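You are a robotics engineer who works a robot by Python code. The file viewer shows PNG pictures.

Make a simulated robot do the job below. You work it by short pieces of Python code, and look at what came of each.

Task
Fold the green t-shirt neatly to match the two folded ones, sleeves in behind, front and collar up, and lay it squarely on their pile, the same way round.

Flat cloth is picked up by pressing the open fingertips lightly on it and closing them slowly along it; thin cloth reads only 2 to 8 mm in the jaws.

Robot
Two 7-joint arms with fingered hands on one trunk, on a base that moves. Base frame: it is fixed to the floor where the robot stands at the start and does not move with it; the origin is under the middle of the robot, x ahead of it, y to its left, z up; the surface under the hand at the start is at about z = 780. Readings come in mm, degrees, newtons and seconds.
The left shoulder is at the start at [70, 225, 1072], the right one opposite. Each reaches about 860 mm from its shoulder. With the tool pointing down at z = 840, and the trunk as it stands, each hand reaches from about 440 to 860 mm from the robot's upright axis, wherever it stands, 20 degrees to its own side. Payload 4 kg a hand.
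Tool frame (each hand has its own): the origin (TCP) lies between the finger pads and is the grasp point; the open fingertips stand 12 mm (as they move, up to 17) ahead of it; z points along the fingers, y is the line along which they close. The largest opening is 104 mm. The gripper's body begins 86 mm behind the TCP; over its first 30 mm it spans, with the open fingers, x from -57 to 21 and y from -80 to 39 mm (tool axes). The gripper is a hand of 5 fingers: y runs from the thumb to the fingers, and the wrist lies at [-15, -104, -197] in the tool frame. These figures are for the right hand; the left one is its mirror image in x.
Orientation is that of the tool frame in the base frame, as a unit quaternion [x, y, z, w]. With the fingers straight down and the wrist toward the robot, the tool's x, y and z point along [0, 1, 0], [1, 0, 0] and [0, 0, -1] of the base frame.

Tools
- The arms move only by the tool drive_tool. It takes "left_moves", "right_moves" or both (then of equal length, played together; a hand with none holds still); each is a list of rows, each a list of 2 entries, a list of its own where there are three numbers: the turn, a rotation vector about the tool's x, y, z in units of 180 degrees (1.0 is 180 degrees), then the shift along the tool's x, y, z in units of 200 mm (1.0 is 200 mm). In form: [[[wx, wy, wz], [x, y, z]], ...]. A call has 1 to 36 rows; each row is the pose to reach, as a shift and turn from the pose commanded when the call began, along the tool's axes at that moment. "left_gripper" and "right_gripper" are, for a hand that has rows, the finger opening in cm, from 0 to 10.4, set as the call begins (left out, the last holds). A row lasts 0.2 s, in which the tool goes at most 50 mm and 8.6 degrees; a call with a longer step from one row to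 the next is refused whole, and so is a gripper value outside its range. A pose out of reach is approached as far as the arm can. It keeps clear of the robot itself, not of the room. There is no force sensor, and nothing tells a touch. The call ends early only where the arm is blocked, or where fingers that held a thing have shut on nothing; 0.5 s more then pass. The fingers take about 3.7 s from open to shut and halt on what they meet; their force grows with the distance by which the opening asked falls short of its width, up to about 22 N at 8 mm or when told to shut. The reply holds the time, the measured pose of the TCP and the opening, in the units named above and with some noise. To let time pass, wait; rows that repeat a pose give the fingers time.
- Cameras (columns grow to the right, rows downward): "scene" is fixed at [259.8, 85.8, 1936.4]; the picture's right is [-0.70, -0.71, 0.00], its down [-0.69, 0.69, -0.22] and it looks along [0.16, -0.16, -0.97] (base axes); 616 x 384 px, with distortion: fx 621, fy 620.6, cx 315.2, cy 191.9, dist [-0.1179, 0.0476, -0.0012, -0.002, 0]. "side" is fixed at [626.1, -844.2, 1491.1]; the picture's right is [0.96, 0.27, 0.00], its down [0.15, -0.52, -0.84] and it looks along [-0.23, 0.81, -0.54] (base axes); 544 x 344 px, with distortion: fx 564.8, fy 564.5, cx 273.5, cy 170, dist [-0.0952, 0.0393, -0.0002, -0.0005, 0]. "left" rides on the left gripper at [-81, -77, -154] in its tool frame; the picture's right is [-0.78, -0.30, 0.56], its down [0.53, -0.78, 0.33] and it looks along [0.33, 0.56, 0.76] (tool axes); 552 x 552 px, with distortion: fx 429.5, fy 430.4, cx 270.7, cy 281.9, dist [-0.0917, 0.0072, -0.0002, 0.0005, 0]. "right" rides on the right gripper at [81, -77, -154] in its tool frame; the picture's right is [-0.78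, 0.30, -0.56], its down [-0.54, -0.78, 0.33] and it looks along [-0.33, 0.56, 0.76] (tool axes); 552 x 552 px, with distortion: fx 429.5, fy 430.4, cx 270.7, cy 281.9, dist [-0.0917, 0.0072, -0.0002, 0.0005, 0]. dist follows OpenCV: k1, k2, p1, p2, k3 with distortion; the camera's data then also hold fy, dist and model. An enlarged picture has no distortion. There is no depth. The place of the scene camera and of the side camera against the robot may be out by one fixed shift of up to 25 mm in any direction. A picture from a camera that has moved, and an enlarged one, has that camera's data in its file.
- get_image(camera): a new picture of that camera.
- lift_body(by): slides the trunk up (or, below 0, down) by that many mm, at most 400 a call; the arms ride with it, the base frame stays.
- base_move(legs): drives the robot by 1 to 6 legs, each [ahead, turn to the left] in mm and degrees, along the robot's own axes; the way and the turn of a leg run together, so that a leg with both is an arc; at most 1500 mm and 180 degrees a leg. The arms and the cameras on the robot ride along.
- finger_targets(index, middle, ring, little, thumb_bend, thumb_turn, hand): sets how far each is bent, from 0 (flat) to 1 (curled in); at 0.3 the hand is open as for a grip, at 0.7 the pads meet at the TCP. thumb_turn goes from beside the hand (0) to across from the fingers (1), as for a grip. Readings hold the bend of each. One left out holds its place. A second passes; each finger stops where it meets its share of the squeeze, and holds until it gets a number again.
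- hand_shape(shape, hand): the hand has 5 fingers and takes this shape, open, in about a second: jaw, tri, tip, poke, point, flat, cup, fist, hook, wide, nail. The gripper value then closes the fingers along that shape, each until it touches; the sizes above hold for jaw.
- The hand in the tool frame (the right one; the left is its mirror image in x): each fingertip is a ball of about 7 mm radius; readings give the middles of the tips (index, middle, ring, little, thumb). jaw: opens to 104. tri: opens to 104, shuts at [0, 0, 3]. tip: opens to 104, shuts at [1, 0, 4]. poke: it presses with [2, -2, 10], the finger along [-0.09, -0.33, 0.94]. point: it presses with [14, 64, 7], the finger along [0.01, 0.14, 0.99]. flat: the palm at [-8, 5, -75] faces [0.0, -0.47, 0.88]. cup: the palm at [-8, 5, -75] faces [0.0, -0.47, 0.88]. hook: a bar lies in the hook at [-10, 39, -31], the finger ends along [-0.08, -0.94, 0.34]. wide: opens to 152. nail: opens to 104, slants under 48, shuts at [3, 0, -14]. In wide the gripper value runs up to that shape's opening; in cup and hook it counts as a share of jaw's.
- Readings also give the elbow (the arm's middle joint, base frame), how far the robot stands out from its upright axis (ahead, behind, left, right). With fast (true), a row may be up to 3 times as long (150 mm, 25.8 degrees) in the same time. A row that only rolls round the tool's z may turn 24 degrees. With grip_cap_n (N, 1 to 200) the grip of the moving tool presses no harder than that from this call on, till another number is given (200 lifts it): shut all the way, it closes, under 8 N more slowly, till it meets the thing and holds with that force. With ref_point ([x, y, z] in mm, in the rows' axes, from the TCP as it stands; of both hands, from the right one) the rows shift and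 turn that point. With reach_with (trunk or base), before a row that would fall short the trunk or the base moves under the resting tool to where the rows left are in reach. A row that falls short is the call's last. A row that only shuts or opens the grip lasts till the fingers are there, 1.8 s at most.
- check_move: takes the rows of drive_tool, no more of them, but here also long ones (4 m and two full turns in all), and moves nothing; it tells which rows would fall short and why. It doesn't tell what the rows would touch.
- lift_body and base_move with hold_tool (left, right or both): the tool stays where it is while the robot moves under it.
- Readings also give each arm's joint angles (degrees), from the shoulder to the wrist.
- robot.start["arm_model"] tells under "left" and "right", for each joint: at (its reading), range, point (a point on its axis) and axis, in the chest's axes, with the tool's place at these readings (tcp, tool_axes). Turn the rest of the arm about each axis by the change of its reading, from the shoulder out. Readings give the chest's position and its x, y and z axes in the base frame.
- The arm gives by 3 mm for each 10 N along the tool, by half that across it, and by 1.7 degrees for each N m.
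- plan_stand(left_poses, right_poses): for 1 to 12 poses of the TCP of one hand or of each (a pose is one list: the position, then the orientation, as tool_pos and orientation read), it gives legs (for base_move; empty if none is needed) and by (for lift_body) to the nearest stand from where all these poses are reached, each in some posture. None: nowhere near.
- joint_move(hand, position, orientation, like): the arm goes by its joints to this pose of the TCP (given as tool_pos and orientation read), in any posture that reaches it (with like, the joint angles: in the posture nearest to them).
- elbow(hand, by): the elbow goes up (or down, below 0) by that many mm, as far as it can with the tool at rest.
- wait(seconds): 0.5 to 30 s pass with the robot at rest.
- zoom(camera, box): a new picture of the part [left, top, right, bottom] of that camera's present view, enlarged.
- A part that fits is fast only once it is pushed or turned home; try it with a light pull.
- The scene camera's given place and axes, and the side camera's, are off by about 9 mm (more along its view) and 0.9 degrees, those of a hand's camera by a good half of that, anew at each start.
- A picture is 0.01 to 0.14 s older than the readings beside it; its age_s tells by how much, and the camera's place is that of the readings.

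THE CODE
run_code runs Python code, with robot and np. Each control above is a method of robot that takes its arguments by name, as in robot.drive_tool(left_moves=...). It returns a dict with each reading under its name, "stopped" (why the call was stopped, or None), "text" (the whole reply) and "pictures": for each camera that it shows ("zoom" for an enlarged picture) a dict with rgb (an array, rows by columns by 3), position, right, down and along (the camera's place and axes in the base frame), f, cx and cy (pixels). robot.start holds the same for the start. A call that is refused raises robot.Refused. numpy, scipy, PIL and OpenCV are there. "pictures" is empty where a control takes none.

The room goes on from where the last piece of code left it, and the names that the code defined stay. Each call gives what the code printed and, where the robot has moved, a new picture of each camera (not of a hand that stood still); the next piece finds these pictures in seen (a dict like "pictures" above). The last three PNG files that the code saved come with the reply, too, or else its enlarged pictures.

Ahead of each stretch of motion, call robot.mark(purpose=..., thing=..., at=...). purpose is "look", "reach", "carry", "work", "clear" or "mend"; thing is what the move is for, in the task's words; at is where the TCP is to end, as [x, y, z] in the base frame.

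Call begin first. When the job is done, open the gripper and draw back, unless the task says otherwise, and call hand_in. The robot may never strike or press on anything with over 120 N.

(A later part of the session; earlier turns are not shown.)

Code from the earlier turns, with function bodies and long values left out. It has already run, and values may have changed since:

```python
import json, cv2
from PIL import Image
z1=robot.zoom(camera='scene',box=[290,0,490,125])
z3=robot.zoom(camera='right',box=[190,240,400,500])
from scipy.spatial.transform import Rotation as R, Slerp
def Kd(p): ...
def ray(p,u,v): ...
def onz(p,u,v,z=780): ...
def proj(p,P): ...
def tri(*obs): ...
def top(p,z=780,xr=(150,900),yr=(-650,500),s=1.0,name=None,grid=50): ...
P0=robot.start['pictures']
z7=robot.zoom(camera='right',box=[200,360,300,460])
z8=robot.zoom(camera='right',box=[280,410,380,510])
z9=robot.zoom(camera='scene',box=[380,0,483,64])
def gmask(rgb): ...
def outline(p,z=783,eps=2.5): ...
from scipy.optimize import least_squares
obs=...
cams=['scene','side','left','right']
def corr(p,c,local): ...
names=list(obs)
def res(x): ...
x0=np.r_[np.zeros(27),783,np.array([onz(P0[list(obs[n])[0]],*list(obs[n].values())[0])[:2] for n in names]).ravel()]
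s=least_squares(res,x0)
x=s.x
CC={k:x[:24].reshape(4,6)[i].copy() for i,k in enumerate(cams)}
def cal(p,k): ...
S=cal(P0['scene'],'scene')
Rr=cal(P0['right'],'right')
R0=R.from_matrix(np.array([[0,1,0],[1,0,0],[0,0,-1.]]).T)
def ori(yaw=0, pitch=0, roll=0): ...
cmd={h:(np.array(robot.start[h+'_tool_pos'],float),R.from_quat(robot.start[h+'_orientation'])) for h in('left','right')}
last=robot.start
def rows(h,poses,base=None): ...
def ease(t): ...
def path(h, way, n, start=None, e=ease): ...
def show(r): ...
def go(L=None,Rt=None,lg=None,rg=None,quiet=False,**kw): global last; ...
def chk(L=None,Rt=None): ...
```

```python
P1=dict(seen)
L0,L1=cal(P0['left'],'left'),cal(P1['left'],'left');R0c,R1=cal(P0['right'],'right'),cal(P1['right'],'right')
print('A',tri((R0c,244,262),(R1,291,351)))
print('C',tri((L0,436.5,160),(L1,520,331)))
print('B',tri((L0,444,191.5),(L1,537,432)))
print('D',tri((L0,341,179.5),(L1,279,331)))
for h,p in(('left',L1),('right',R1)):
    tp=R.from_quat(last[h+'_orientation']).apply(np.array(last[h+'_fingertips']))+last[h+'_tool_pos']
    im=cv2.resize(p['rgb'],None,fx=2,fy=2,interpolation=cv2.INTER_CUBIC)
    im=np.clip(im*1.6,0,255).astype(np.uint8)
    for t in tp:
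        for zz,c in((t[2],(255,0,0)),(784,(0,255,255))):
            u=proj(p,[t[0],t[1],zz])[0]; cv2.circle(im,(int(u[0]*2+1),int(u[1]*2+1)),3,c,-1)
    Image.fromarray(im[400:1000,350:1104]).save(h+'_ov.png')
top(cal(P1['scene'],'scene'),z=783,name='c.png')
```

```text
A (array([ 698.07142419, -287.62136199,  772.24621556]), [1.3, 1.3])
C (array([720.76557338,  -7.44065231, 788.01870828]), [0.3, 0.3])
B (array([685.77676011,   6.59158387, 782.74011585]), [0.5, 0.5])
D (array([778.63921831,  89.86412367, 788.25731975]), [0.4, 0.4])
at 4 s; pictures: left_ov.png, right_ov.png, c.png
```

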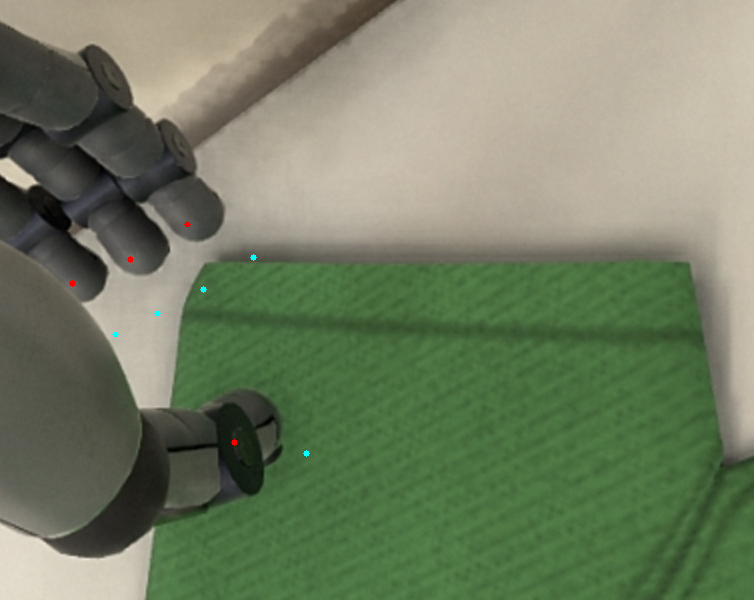

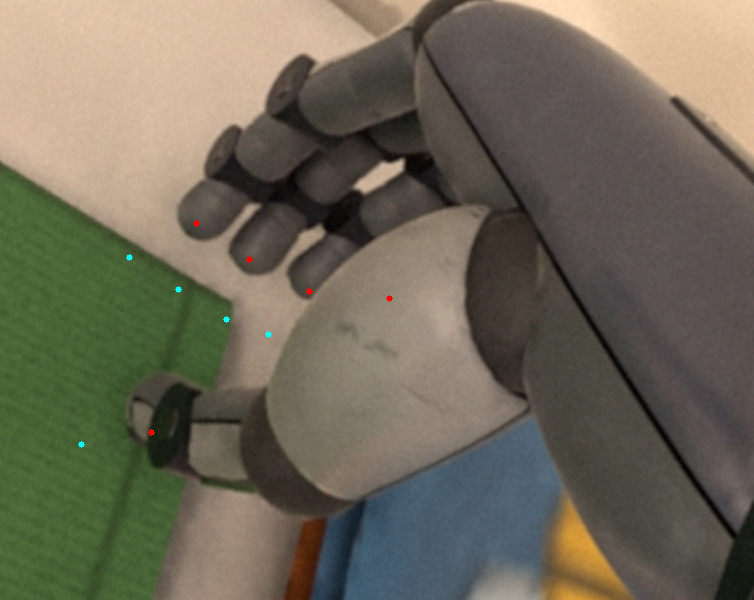

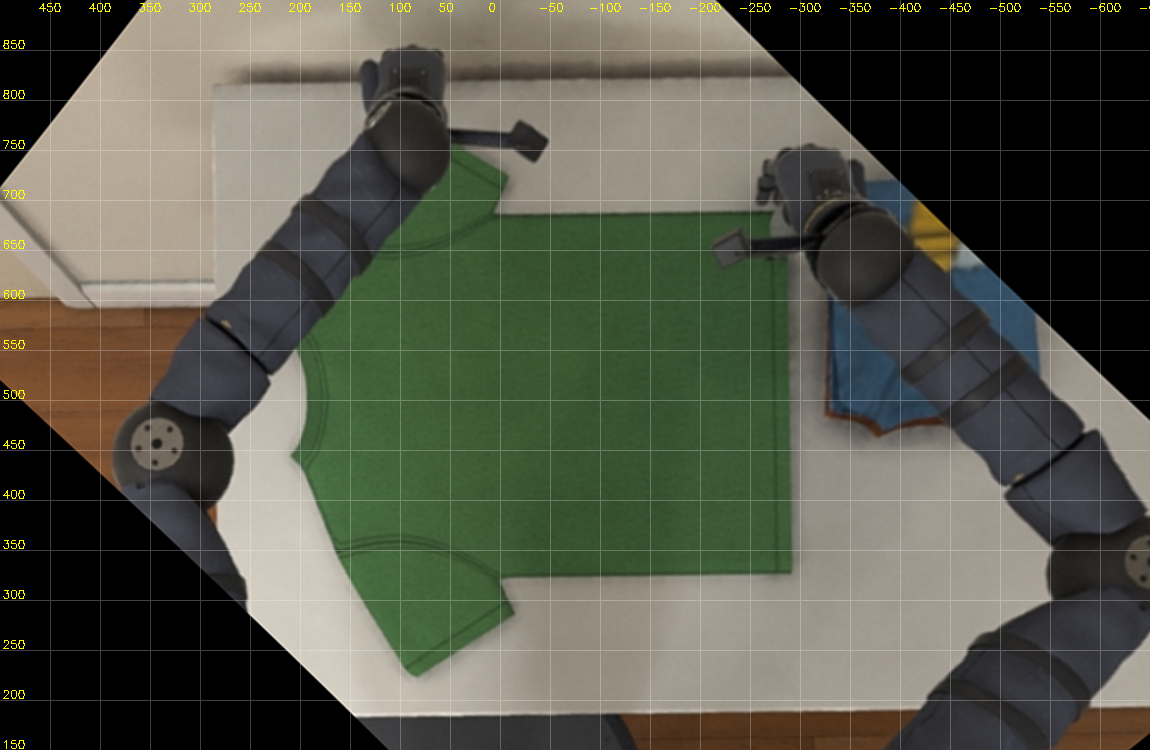

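```python
PP={'scene0':(P0['scene'],'scene'),'side0':(P0['side'],'side'),'left0':(P0['left'],'left'),'right0':(P0['right'],'right'),'left1':(P1['left'],'left'),'right1':(P1['right'],'right')}
ob={n:{k+'0':v for k,v in o.items()} for n,o in obs.items()}
ob['A']['right1']=(291,350.5);ob['C']['left1']=(519.5,331);ob['B']['left1']=(536,432.5);ob['D']['left1']=(278,331)
ob['I']['scene0']=(170,258.5) if False else None; ob['I'].pop('scene0')
ob['J']['scene0']=(208,304)
tipsn=np.array([[6,24.7,4.2],[-11,24.6,3.7],[-27.5,25,0.1]])
fixed=[]
for h,uv,sg in(('left',[(272.5,305.5),(245,323),(214.5,336.5)],-1),('right',[(277,305.5),(303,322.5),(331.5,335.5)],1)):
    t=np.array(last[h+'_fingertips'])[:3]
    W=R.from_quat(last[h+'_orientation']).apply(t)+last[h+'_tool_pos']
    fixed+=[(h+'1',W[i],uv[i],2.0) for i in range(3)]
def bundle(ob,fixed,zprior):
    names=list(ob)
    def cc(x):
        C={k:x[6*i:6*i+6].copy() for i,k in enumerate(cams)}
        for k in cams[:2]: C[k][:3]+=x[24:27]
        return C
    def res(x):
        C=cc(x);X=x[28:].reshape(-1,3);r=[]
        Q={k:corr(p,C[c],c in('left','right')) for k,(p,c) in PP.items()}
        for j,n in enumerate(names):
            for k,uv in ob[n].items(): r+=list(proj(Q[k],X[j])[0]-uv)
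            if n in zprior: r.append((X[j,2]-x[27])/zprior[n])
        for k,W,uv,sg in fixed: r+=list((proj(Q[k],W)[0]-uv)/sg)
        for i in range(4): r+=list(x[6*i:6*i+3]/(6 if i<2 else 3))+list(x[6*i+3:6*i+6]/(0.55 if i<2 else 0.3))
        return np.array(r+list(x[24:27]/13)+[(x[27]-784)/8])
    x0=np.r_[np.zeros(27),784,np.array([onz(PP[list(ob[n])[0]][0],*list(ob[n].values())[0]) for n in names]).ravel()]
    s=least_squares(res,x0);x=s.x
    print(round(s.cost,1),x[27].round(1),{k:v.round(2).tolist() for k,v in cc(x).items()})
    X=dict(zip(names,x[28:].reshape(-1,3).round(1)));print({k:v.tolist() for k,v in X.items()})
    return cc(x),X
CC,PT=bundle(ob,fixed,{n:2.5 for n in ob})
```

```text
15.5 785.2 {'scene': [-0.75, 16.78, -0.3, 0.19, -0.31, 0.71], 'side': [-3.72, 16.43, -4.77, 0.13, 0.44, -0.4], 'left': [-0.61, 1.6, 1.08, -0.12, -0.01, -0.21], 'right': [-1.7, 4.58, -5.64, 0.43, -0.06, 0.27]}
{'A': [687.9, -280.6, 784.4], 'B': [684.5, 10.1, 784.1], 'C': [720.1, -4.6, 786.9], 'D': [778.8, 94.4, 786.4], 'F': [320.4, 3.9, 784.7], 'G': [283.6, -10.9, 786.1], 'H': [222.6, 89.2, 784.4], 'I': [553.7, 214.1, 784.5], 'J': [440.7, 211.1, 785.1]}
at 4 s; pictures: none, as the robot has not moved
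```

```python
r=go(path('left',[([747,88,793],ori())],5),path('right',[([662,-251,793],ori())],5))
print(r['text'])
```

```text
t 5.0 stopped None
left [747.   88.3 794.3] err [0.  0.3 1.3] [-0.1 -0.1  0. ] w 35.4 joints [80.0, 13.7, -85.5, 53.1, 54.4, -58.4, 47.8]
   tips tool [[-5.8, 25.2, 4.9], [11.1, 25.1, 3.7], [26.8, 26.3, 0.2], [42.0, 27.7, -12.4], [0.0, -26.3, 3.4]] 
   tips base [[772.2, 82.5, 789.4], [772.1, 99.4, 790.6], [773.3, 115.1, 794.1], [774.7, 130.3, 806.7], [720.7, 88.3, 790.9]]
right [ 662.1 -251.3  793.7] err [ 0.1 -0.3  0.7] [0. 0. 0.] w 33.9 joints [81.4, 46.1, -91.2, 85.9, 56.5, -55.7, 50.7]
   tips tool [[5.9, 24.5, 3.9], [-10.8, 24.1, 3.4], [-27.9, 23.8, 0.1], [-42.7, 26.9, -12.2], [-0.3, -25.4, 3.0]] 
   tips base [[686.6, -245.4, 789.8], [686.2, -262.1, 790.3], [685.9, -279.2, 793.6], [689.0, -294.0, 805.9], [636.7, -251.6, 790.7]]
clock: 5.0
left_tool_pos: [747.0, 88.3, 794.3]
left_orientation: [0.707, 0.707, 0.0, 0.001]
left_gripper_width: 35.4
left_shape: jaw
left_bend: [0.56, 0.56, 0.56, 0.56, 0.57, 1.0]
left_fingertips: [[-5.8, 25.2, 4.9], [11.1, 25.1, 3.7], [26.8, 26.3, 0.2], [42.0, 27.7, -12.4], [0.0, -26.3, 3.4]]
left_joint angles: [80.0, 13.7, -85.5, 53.1, 54.4, -58.4, 47.8]
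left_elbow: [391.0, 284.0, 1016.0]
right_tool_pos: [662.1, -251.3, 793.7]
right_orientation: [0.707, 0.707, 0.0, 0.0]
right_gripper_width: 33.9
right_shape: jaw
right_bend: [0.57, 0.57, 0.57, 0.57, 0.57, 1.0]
right_fingertips: [[5.9, 24.5, 3.9], [-10.8, 24.1, 3.4], [-27.9, 23.8, 0.1], [-42.7, 26.9, -12.2], [-0.3, -25.4, 3.0]]
right_joint angles: [81.4, 46.1, -91.2, 85.9, 56.5, -55.7, 50.7]
right_elbow: [310.0, -449.0, 1035.0]
left joints allow a turn about the tool's z of: [50.0, -50.0]
right joints allow a turn about the tool's z of: [120.0, -90.0]
trunk travel left (down, up): [-567.0, 373.0]
robot x, y, heading: [-3.2, 3.0, 0.2]
stands out: [810.0, 270.0, 360.0, 520.0]
chest position: [-0.2, -0.0, 1071.2]
chest axes: [[1.0, -0.0001, 0.0002], [0.0001, 1.0, 0.0001], [-0.0002, -0.0001, 1.0]]
at 5 s; pictures: scene, right, left, side
```

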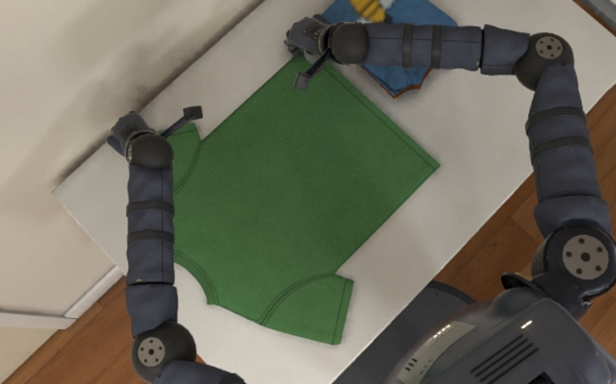

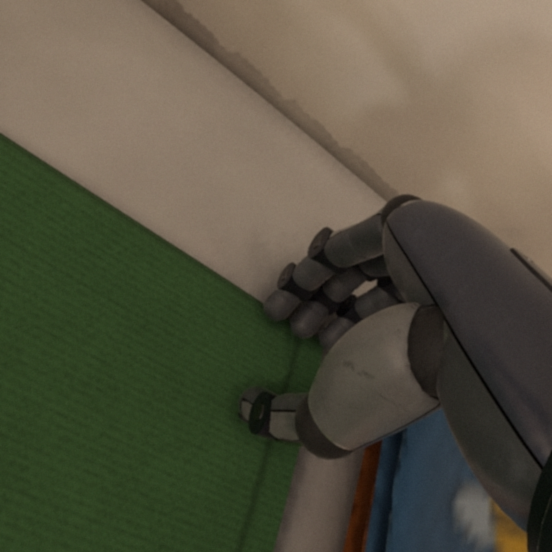

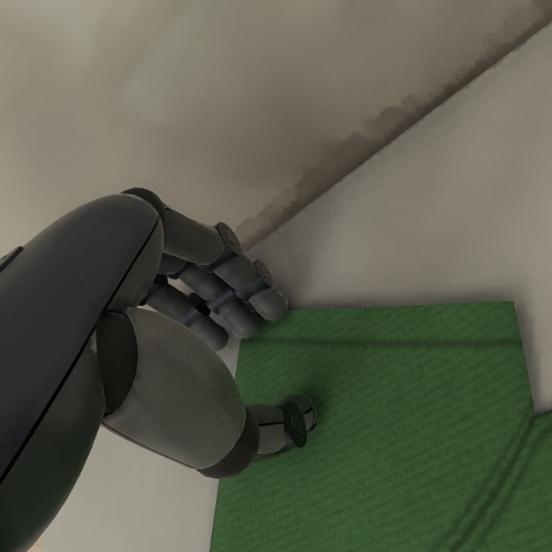

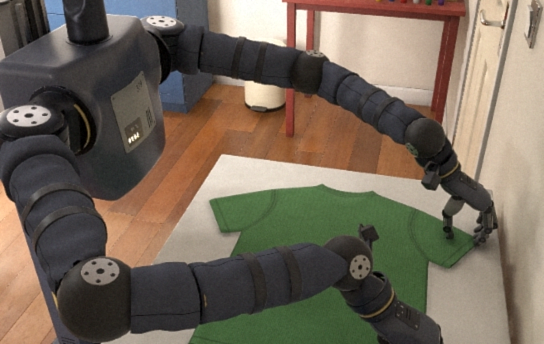

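```python
r=go([([747,88,791],ori())],[([662,-251,791],ori())])
za=robot.zoom(camera='left',box=[180,260,380,460]);zb=robot.zoom(camera='right',box=[190,260,390,460])
```

```text
t 5.3 stopped None
left [747.   88.2 794.1] err [0.  0.2 3.1] [-0.1 -0.2  0. ] w 35.7 joints [80.0, 13.7, -85.4, 53.0, 54.3, -58.4, 47.8]
   tips tool [[-5.8, 25.2, 4.9], [11.1, 25.1, 3.7], [26.8, 26.3, 0.2], [42.0, 27.7, -12.4], [0.0, -26.3, 3.4]] 
   tips base [[772.2, 82.4, 789.3], [772.1, 99.3, 790.5], [773.3, 115.0, 794.0], [774.6, 130.2, 806.6], [720.7, 88.2, 790.6]]
right [ 661.8 -251.4  793.6] err [-0.2 -0.4  2.6] [0. 0. 0.] w 33.9 joints [81.4, 46.1, -91.2, 85.8, 56.5, -55.7, 50.7]
   tips tool [[5.9, 24.5, 3.9], [-10.8, 24.1, 3.4], [-27.9, 23.8, 0.1], [-42.7, 26.9, -12.2], [-0.3, -25.4, 3.0]] 
   tips base [[686.3, -245.5, 789.7], [685.9, -262.2, 790.2], [685.6, -279.3, 793.5], [688.7, -294.1, 805.8], [636.4, -251.7, 790.6]]
at 5 s; pictures: scene, side, 018_zoom.png, 019_zoom.png
```

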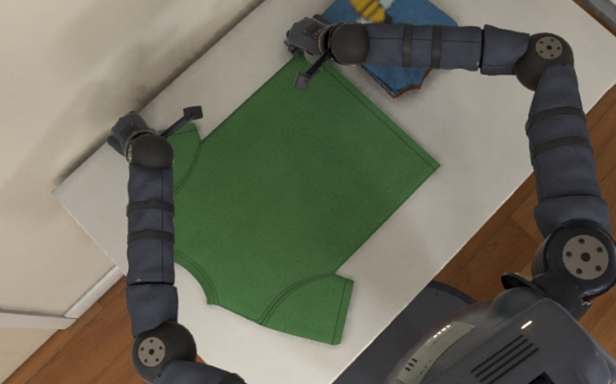

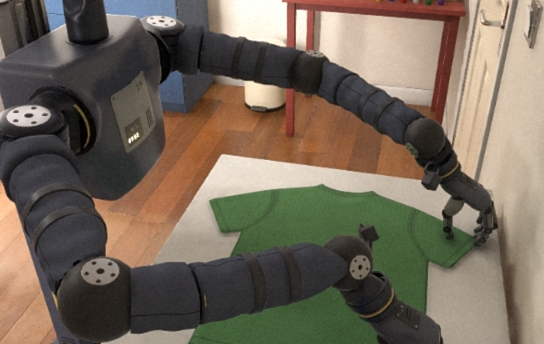

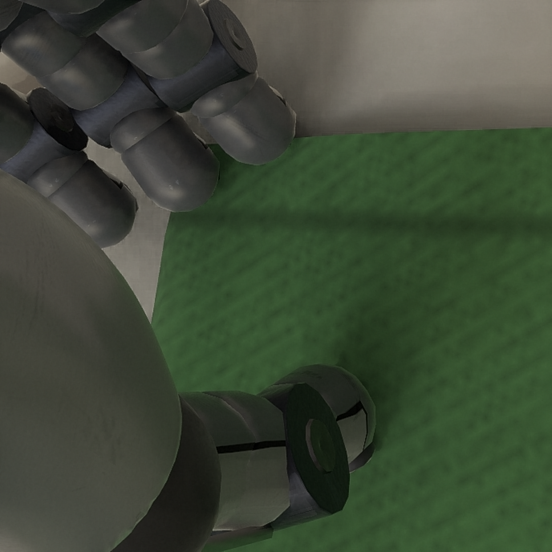

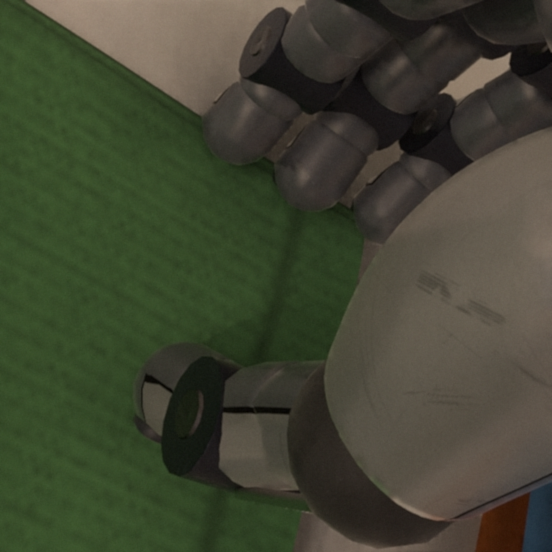

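```python
def closing(h,shift,z,n=6,hold=3):
    p,r=cmd[h];out=[]
    for i in range(n+hold):
        t=min(1,(i+1)/n); out.append((np.array([p[0]+shift[0]*t,p[1]+shift[1]*t,z]),r))
    return out
robot.mark(purpose='work',thing='pinch the far sleeve and hem corner of the green t-shirt',at=[732,88,793])
r=go(closing('left',(-15,0),793),closing('right',(-14,0),792.7),lg=0,rg=0)
za=robot.zoom(camera='left',box=[180,260,380,460]);zb=robot.zoom(camera='right',box=[190,260,390,460])
```

```text
t 7.5 stopped None
left [731.7  88.7 794.9] err [-0.3  0.7  1.9] [-0.1 -0.1  0. ] w 0.0 joints [79.6, 16.4, -85.8, 59.2, 52.7, -60.1, 51.4]
   tips tool [[-5.3, 4.3, 4.3], [9.3, 3.0, 4.3], [27.4, 0.6, 0.8], [41.5, 1.2, -12.2], [0.7, -8.7, 4.1]] 
   tips base [[736.0, 83.4, 790.6], [734.7, 98.0, 790.6], [732.3, 116.1, 794.1], [732.9, 130.2, 807.0], [723.0, 89.4, 790.8]]
right [ 647.5 -250.6  794.6] err [-0.5  0.4  1.9] [0. 0. 0.] w 0.0 joints [81.5, 48.0, -91.9, 89.7, 55.2, -56.2, 53.1]
   tips tool [[6.7, 4.4, 3.8], [-11.1, 2.0, 3.4], [-27.8, -0.7, 0.1], [-42.9, 2.7, -12.1], [-0.7, -7.9, 3.6]] 
   tips base [[651.9, -243.9, 790.8], [649.5, -261.7, 791.2], [646.8, -278.4, 794.5], [650.2, -293.5, 806.7], [639.6, -251.3, 791.0]]
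at 8 s; pictures: scene, right, left, side, 022_zoom.png, 023_zoom.png
```

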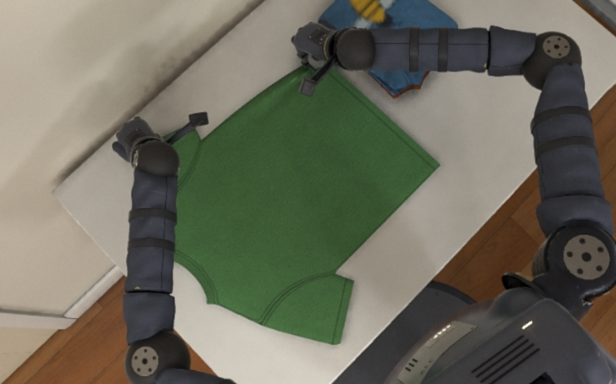

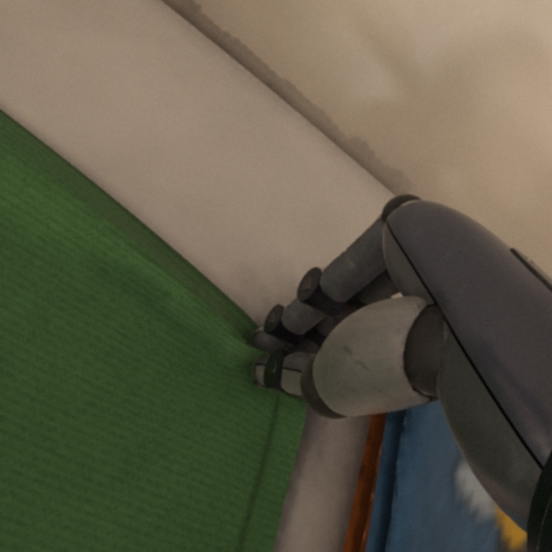

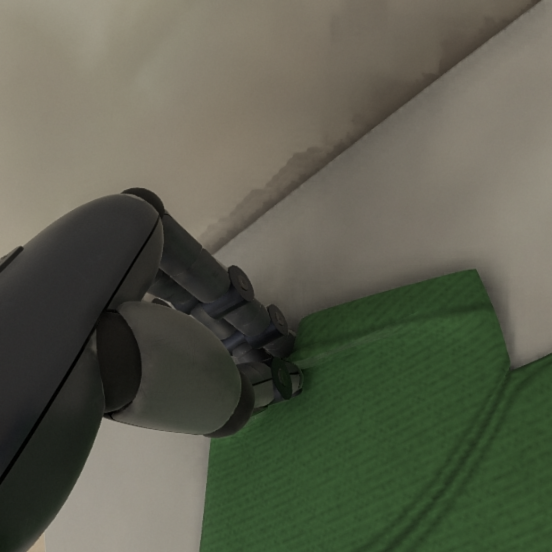

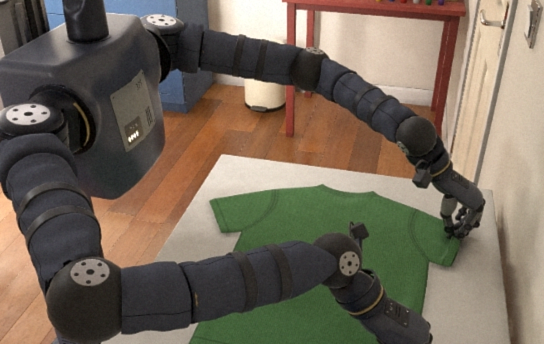

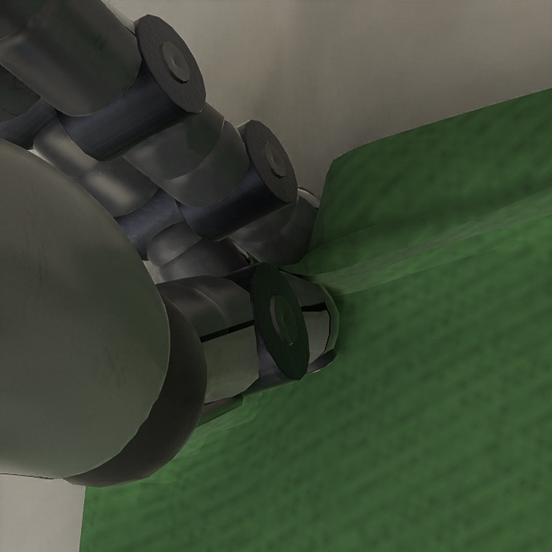

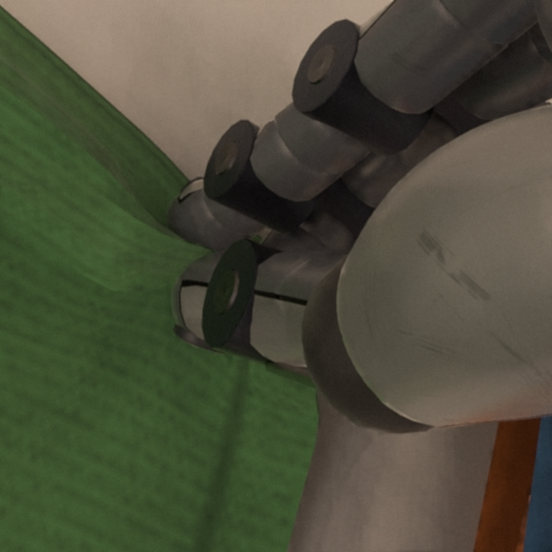

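```python
def arc(x0,x1,y0,y1,z0,z1,H,a,pitch1,yaw=0):
    # a in 0..1 along a half ellipse
    th=np.pi*a; u=(1-np.cos(th))/2
    return (np.array([x0+(x1-x0)*u,y0+(y1-y0)*u,z0+(z1-z0)*u+H*np.sin(th)]),ori(yaw,pitch1*a))
AL=lambda a:arc(732,483,88,87,794,810,96,a,30)
AR=lambda a:arc(648,581,-251,-251,794,810,22,a,30)
robot.mark(purpose='work',thing='fold the far side and sleeve of the green t-shirt in',at=[483,87,810])
n=9;T=[0.42*ease((i+1)/n) for i in range(n)]
r=go([AL(a) for a in T],[AR(a) for a in T])
za=robot.zoom(camera='side',box=[330,160,510,344])
```

```text
t 9.8 stopped None
left [638.3  88.2 892.7] err [-0.2  0.6 -0.3] [-0.   0.1  0.2] w 0.0 joints [85.7, 32.0, -86.1, 100.4, 39.7, -75.2, 73.8]
   tips tool [[-6.3, 2.6, 4.6], [10.9, 2.7, 4.9], [27.4, 0.6, 0.8], [41.5, 1.2, -12.2], [1.0, -7.6, 2.6]] 
   tips base [[641.9, 81.9, 888.8], [642.0, 99.1, 888.5], [639.0, 115.6, 892.0], [636.7, 129.7, 904.9], [631.4, 89.2, 888.5]]
right [ 623.  -250.8  820.9] err [ 0.2  0.2 -0.4] [-0.2  0.2 -0. ] w 0.0 joints [80.8, 56.2, -92.6, 105.8, 36.5, -55.0, 68.4]
   tips tool [[6.7, 4.4, 3.8], [-11.1, 2.0, 3.4], [-27.8, -0.7, 0.1], [-42.9, 2.7, -12.1], [-0.7, -7.9, 3.6]] 
   tips base [[628.1, -244.1, 818.1], [625.7, -261.9, 818.1], [622.3, -278.6, 820.8], [623.0, -293.6, 833.5], [616.1, -251.5, 815.7]]
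at 10 s; pictures: scene, right, left, side, 026_zoom.png
```

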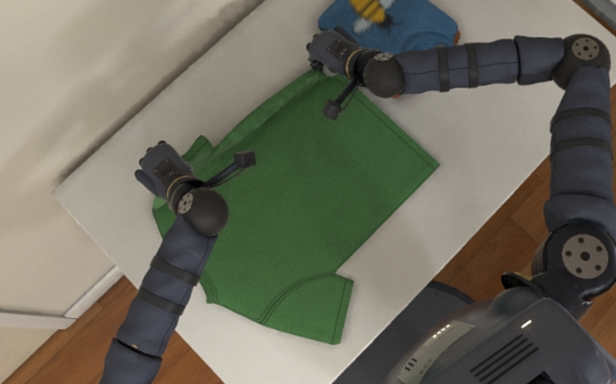

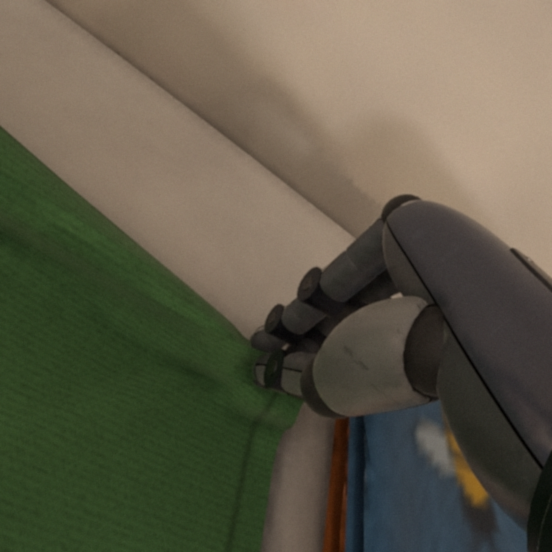

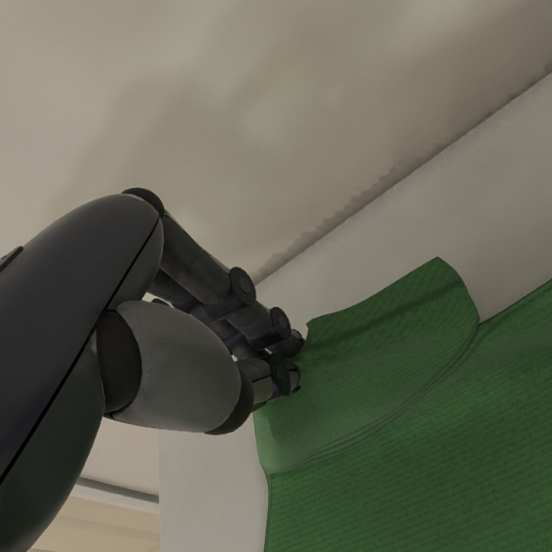

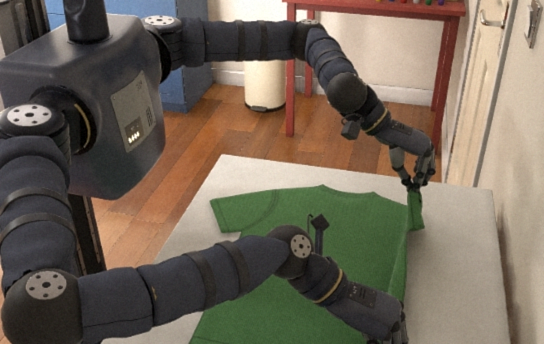

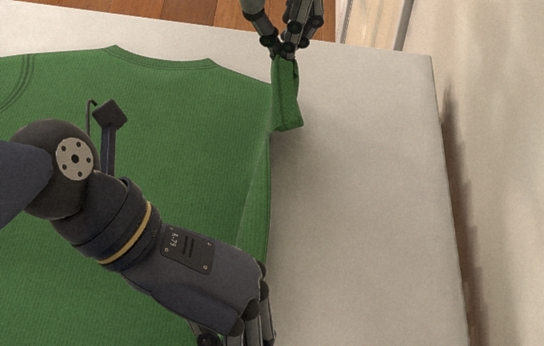

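```python
n=12;T=[0.42+0.58*ease((i+1)/n) for i in range(n)]
r=go([AL(a) for a in T],[AR(a) for a in T])
za=robot.zoom(camera='side',box=[290,160,470,344])
top(cal(robot.get_image(camera='scene')['pictures']['scene'],'scene'),z=787,name='c.png',xr=(200,800),yr=(-400,300),s=1.4)
Image.fromarray(za['pictures']['zoom']['rgb']).save('d.png')
```

```text
t 16.4 stopped None
left [482.9  86.9 809.7] err [-0.1 -0.1 -0.3] [-0.1  0.1  0.1] w 0.0 joints [71.3, 36.6, -104.2, 132.9, -4.2, -96.4, 101.0]
   tips tool [[-6.3, 2.6, 4.6], [6.5, 3.5, 5.4], [27.4, 0.6, 0.8], [41.5, 1.2, -12.2], [-1.0, -7.2, 5.0]] 
   tips base [[487.5, 80.6, 807.0], [488.6, 93.4, 806.8], [483.8, 114.3, 809.3], [477.8, 128.4, 820.8], [479.2, 85.9, 801.8]]
right [ 580.6 -251.4  810.1] err [-0.4 -0.4  0.1] [0.  0.3 0. ] w 0.0 joints [67.2, 64.0, -91.2, 120.1, -0.7, -56.3, 91.0]
   tips tool [[6.7, 4.4, 3.8], [-11.1, 2.0, 3.4], [-27.8, -0.7, 0.1], [-42.9, 2.7, -12.1], [-0.7, -7.9, 3.6]] 
   tips base [[586.3, -244.7, 809.0], [584.0, -262.5, 808.1], [580.0, -279.2, 809.7], [577.0, -294.3, 821.9], [575.5, -252.1, 803.1]]
at 17 s; pictures: scene, right, left, side, c.png, d.png
```

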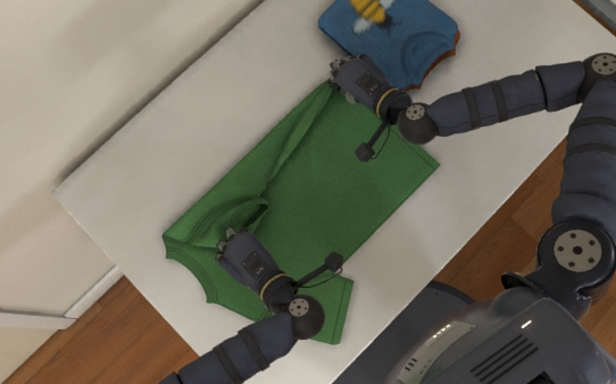

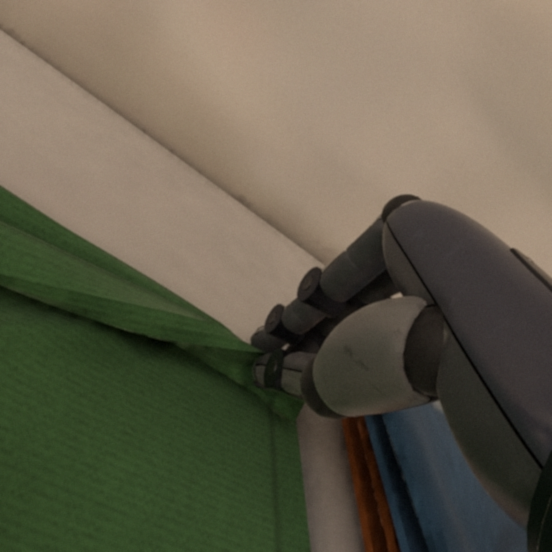

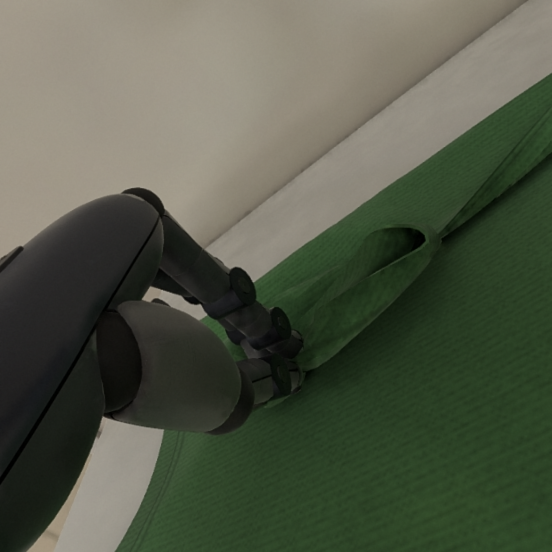

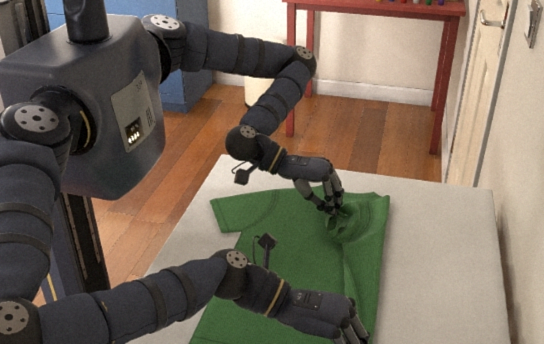

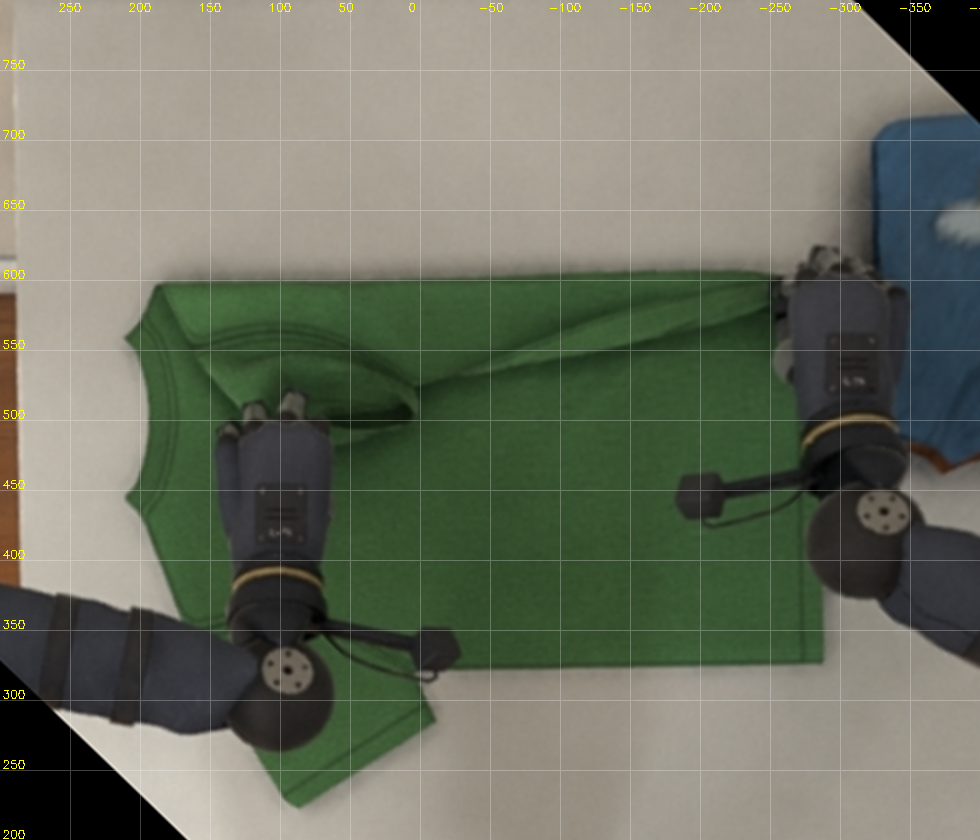

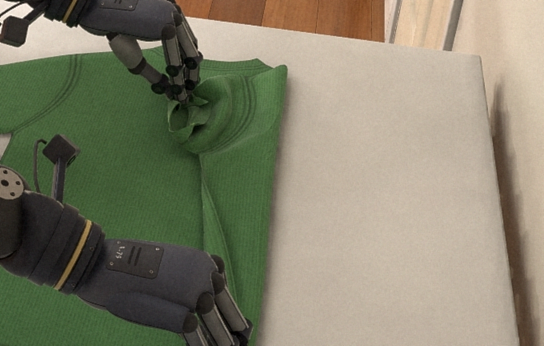

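```python
for B in (150,180,210):
    print('B',B)
    rr=robot.check_move(left_moves=rows('left',[([255+B,87,870],ori()),([255+B,87,793],ori()),([400+B,87,895],ori(0,-10)),([525+B,87,812],ori(0,-20))]),
        right_moves=rows('right',[([350+B,-255,870],ori()),([350+B,-255,793],ori()),([400+B,-255,825],ori(0,-10)),([440+B,-255,812],ori(0,-20))]))
    print(rr['text'])
zp=robot.zoom(camera='scene',box=[305,0,475,106])
top(cal(zp['pictures']['zoom'],'scene'),z=815,xr=(400,800),yr=(-600,-250),s=2,name='a.png')
za=robot.zoom(camera='left',box=[230,190,470,430]);Image.fromarray(za['pictures']['zoom']['rgb']).save('b.png')
za=robot.zoom(camera='right',box=[100,230,340,470]);Image.fromarray(za['pictures']['zoom']['rgb']).save('c.png')
```

```text
B 150
every row is in reach
left fingertips at the last pose, as now bent (base frame): [[676.0, 80.0, 808.0], [677.0, 94.0, 806.0], [675.0, 114.0, 811.0], [680.0, 129.0, 823.0], [666.0, 87.0, 811.0]]
right fingertips at the last pose, as now bent (base frame): [[592.0, -249.0, 807.0], [591.0, -267.0, 808.0], [589.0, -283.0, 813.0], [596.0, -298.0, 823.0], [581.0, -256.0, 811.0]]
B 180
every row is in reach
left fingertips at the last pose, as now bent (base frame): [[706.0, 80.0, 808.0], [707.0, 94.0, 806.0], [705.0, 114.0, 811.0], [710.0, 129.0, 823.0], [696.0, 87.0, 811.0]]
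right fingertips at the last pose, as now bent (base frame): [[622.0, -249.0, 807.0], [621.0, -267.0, 808.0], [619.0, -283.0, 813.0], [626.0, -298.0, 823.0], [611.0, -256.0, 811.0]]
B 210
left hand would fall short: row 4 (row 4: the arm is stretched; short by 5.0 mm and 0.0 degrees; no clear posture reaches the last pose from here; it does with the base 100.0 mm ahead and 0.0 to the left; it does with the tool turned by [0.0, -15.0, 0.0] degrees about the base axes; with reach_with the robot looks for a place from which the rows are in reach)
left fingertips at the last pose, as now bent (base frame): [[735.0, 80.0, 808.0], [737.0, 94.0, 806.0], [735.0, 114.0, 811.0], [740.0, 129.0, 823.0], [726.0, 87.0, 811.0]]
right fingertips at the last pose, as now bent (base frame): [[652.0, -249.0, 807.0], [651.0, -267.0, 808.0], [649.0, -283.0, 813.0], [656.0, -298.0, 823.0], [641.0, -256.0, 811.0]]
at 20 s; pictures: scene, side, a.png, b.png, c.png
```

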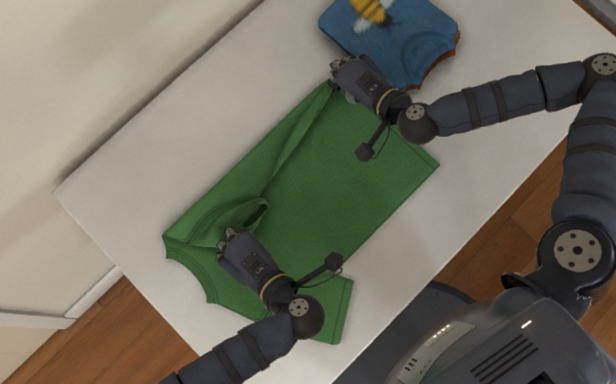

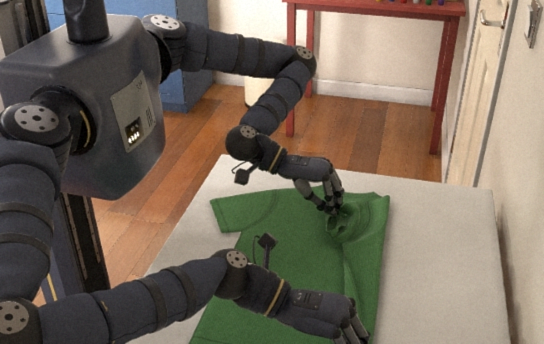

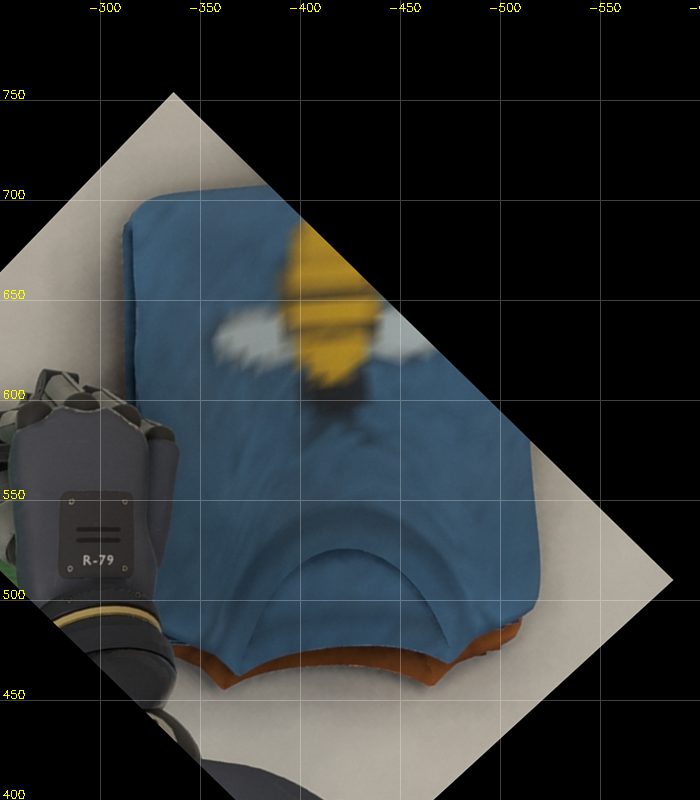

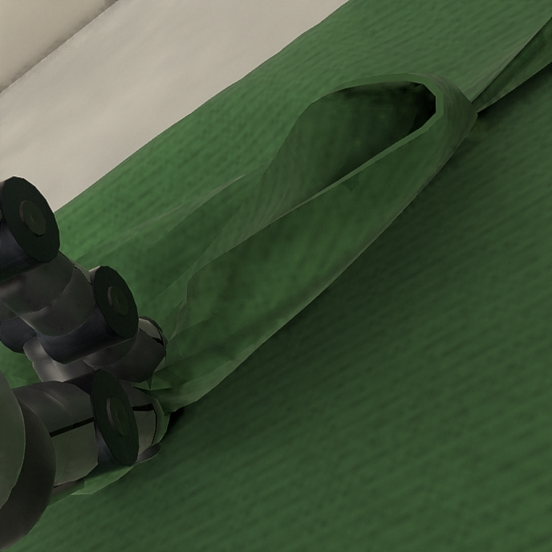

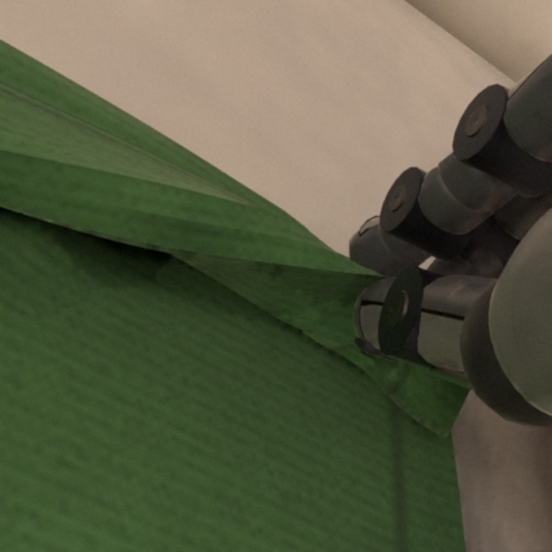

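```python
robot.mark(purpose='clear',thing='far side of the green t-shirt',at=[435,87,880])
def lin(h,way):
    # way: list of (pos,rot,n) straight segments
    out=[];p0,r0=cmd[h]
    for p,r,n in way:
        p=np.array(p,float);sl=Slerp([0,1],R.concatenate([r0,r]))
        out+=[(p0+(p-p0)*(i+1)/n,sl((i+1)/n)) for i in range(n)];p0,r0=p,r
    return out
L=lin('left',[([468,87,809],ori(0,15),5),([440,87,812],ori(0,5),4),([430,87,830],ori(0,0),2),([435,87,880],ori(),3)])
Rt=lin('right',[([565,-251,808],ori(0,15),5),([530,-251,808],ori(0,5),4),([518,-251,825],ori(0,0),2),([525,-255,880],ori(),3)])
r=go(L,Rt,lg=30,rg=30)
def topnow(z=787,name='c.png',xr=(200,800),yr=(-400,300),s=1.4):
    p=cal(robot.get_image(camera='scene')['pictures']['scene'],'scene');top(p,z=z,name=name,xr=xr,yr=yr,s=s);return p
topnow();
```

```text
t 23.2 stopped None
left [434.7  87.9 879.9] err [-0.3  0.9 -0.1] [ 0.2 -0.2  0.2] w 30.6 joints [83.3, 37.6, -82.2, 134.1, 51.3, -98.9, 91.0]
   tips tool [[-5.8, 22.4, 3.7], [11.0, 21.5, 4.1], [28.6, 22.5, -0.2], [42.1, 24.9, -13.0], [0.2, -23.7, 2.5]] 
   tips base [[457.1, 82.2, 876.2], [456.2, 99.0, 875.9], [457.1, 116.6, 880.2], [459.4, 130.0, 893.1], [411.0, 88.0, 877.3]]
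right [ 525.3 -254.8  880.2] err [0.3 0.2 0.2] [ 0.2 -0.2 -0.1] w 30.9 joints [89.4, 64.8, -88.3, 120.4, 58.6, -70.9, 61.0]
   tips tool [[5.6, 21.5, 4.0], [-10.1, 21.6, 3.9], [-27.9, 21.9, -0.1], [-43.3, 25.4, -11.9], [0.4, -23.0, 3.0]] 
   tips base [[546.8, -249.2, 876.3], [546.9, -264.9, 876.3], [547.2, -282.7, 880.3], [550.6, -298.2, 892.0], [502.3, -254.4, 877.1]]
at 23 s; pictures: scene, right, left, side, c.png
```

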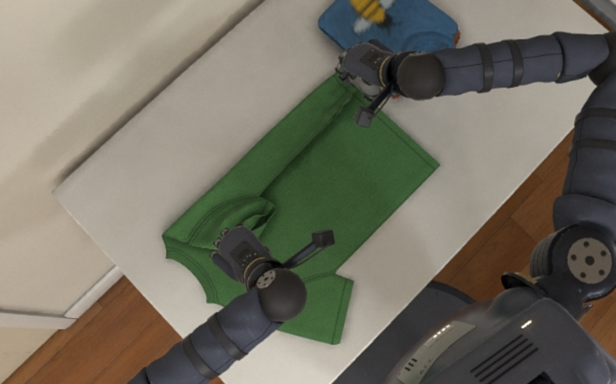

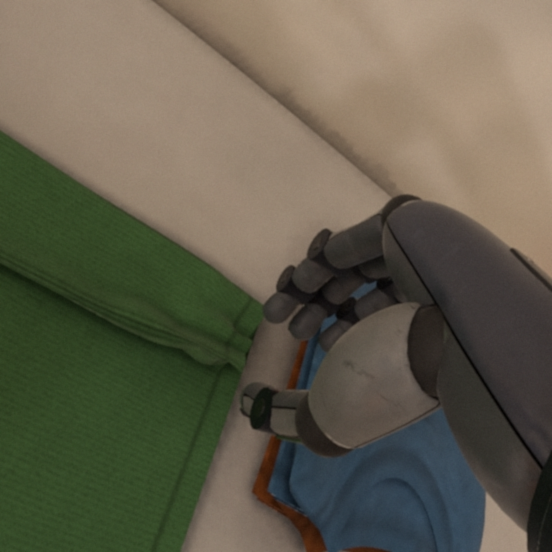

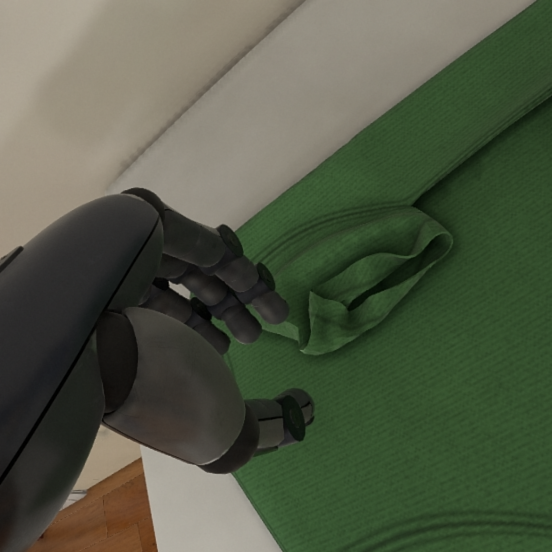

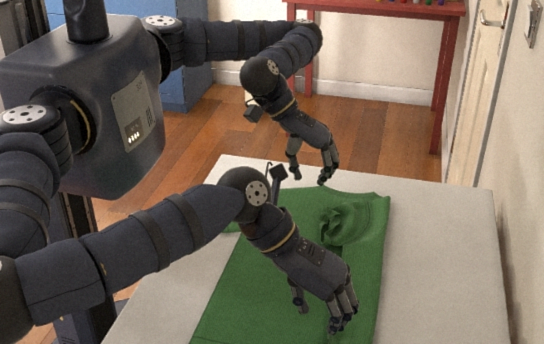

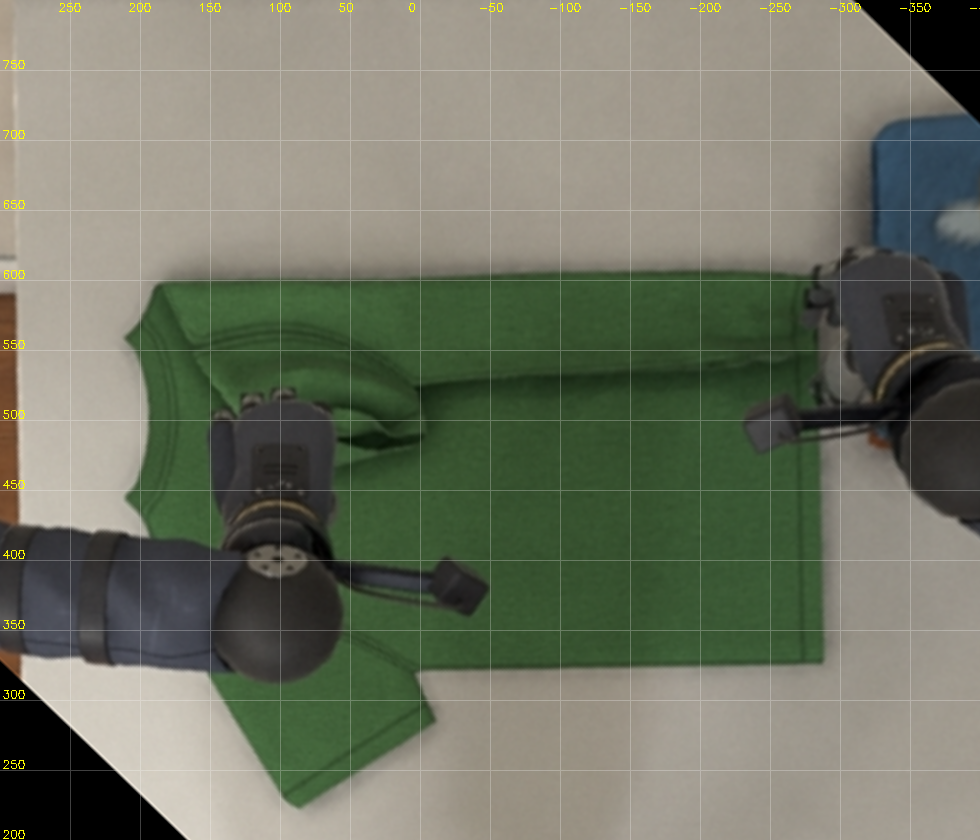

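```python
P2=dict(seen)
za=robot.zoom(camera='left',box=[250,170,470,390]);zb=robot.zoom(camera='side',box=[295,185,405,255]);zc=robot.zoom(camera='right',box=[80,220,290,430])
```

```text
at 23 s; pictures: 042_zoom.png, 043_zoom.png, 044_zoom.png
```

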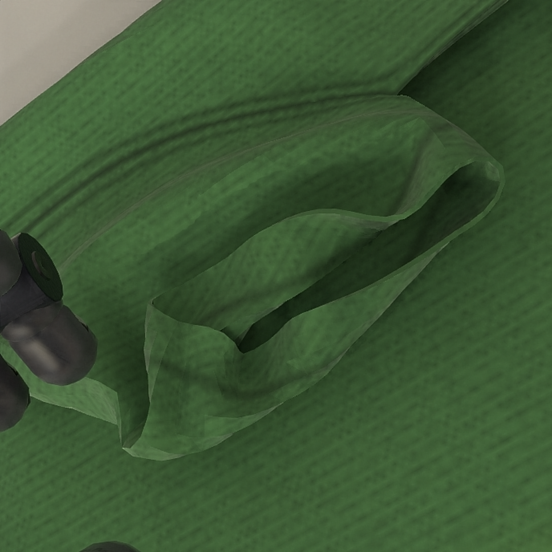

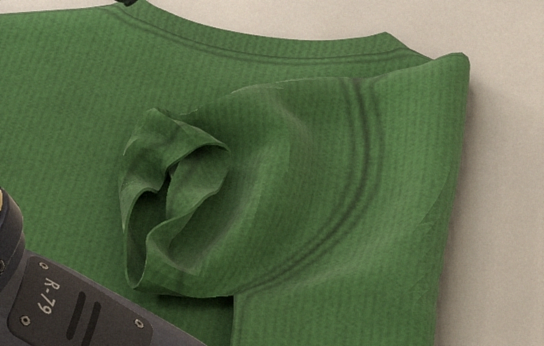

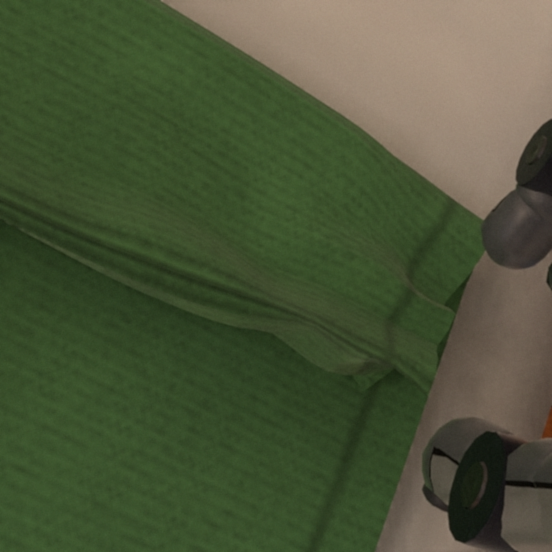

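```python
A=cal(za['pictures']['zoom'],'left');Bz=cal(zb['pictures']['zoom'],'side')
for n,a,b in(('tip',(152,300),(229,149)),('bend',(122,447),(157,108)),('C',(500,178),(133,287)),('notch',(242,350),(167,166)),('inner mid',(300,212),(222,193)),('inner kink',(400,217),(163,222)),('armpit',(402,94),(233,294))):
    print(n,tri((A,*a),(Bz,*b)))
zs=robot.zoom(camera='scene',box=[170,175,290,250])
```

```text
tip (array([505.77421806,  87.41903572, 798.21974869]), [1.5, 1.5])
bend (array([472.00592411, 110.85288764, 797.19131963]), [0.4, 0.4])
C (array([484.07627783,  -2.79524467, 793.31477345]), [0.9, 0.9])
notch (array([481.6199017 ,  72.35981638, 794.9602723 ]), [2.8, 2.8])
inner mid (array([505.49455946,  43.31529216, 804.51732122]), [7.0, 7.0])
inner kink (array([487.24465873,  22.35306239, 804.18108724]), [4.8, 4.8])
armpit (array([521.59714298,   4.64632678, 791.29014873]), [1.6, 1.6])
at 23 s; pictures: 045_zoom.png
```

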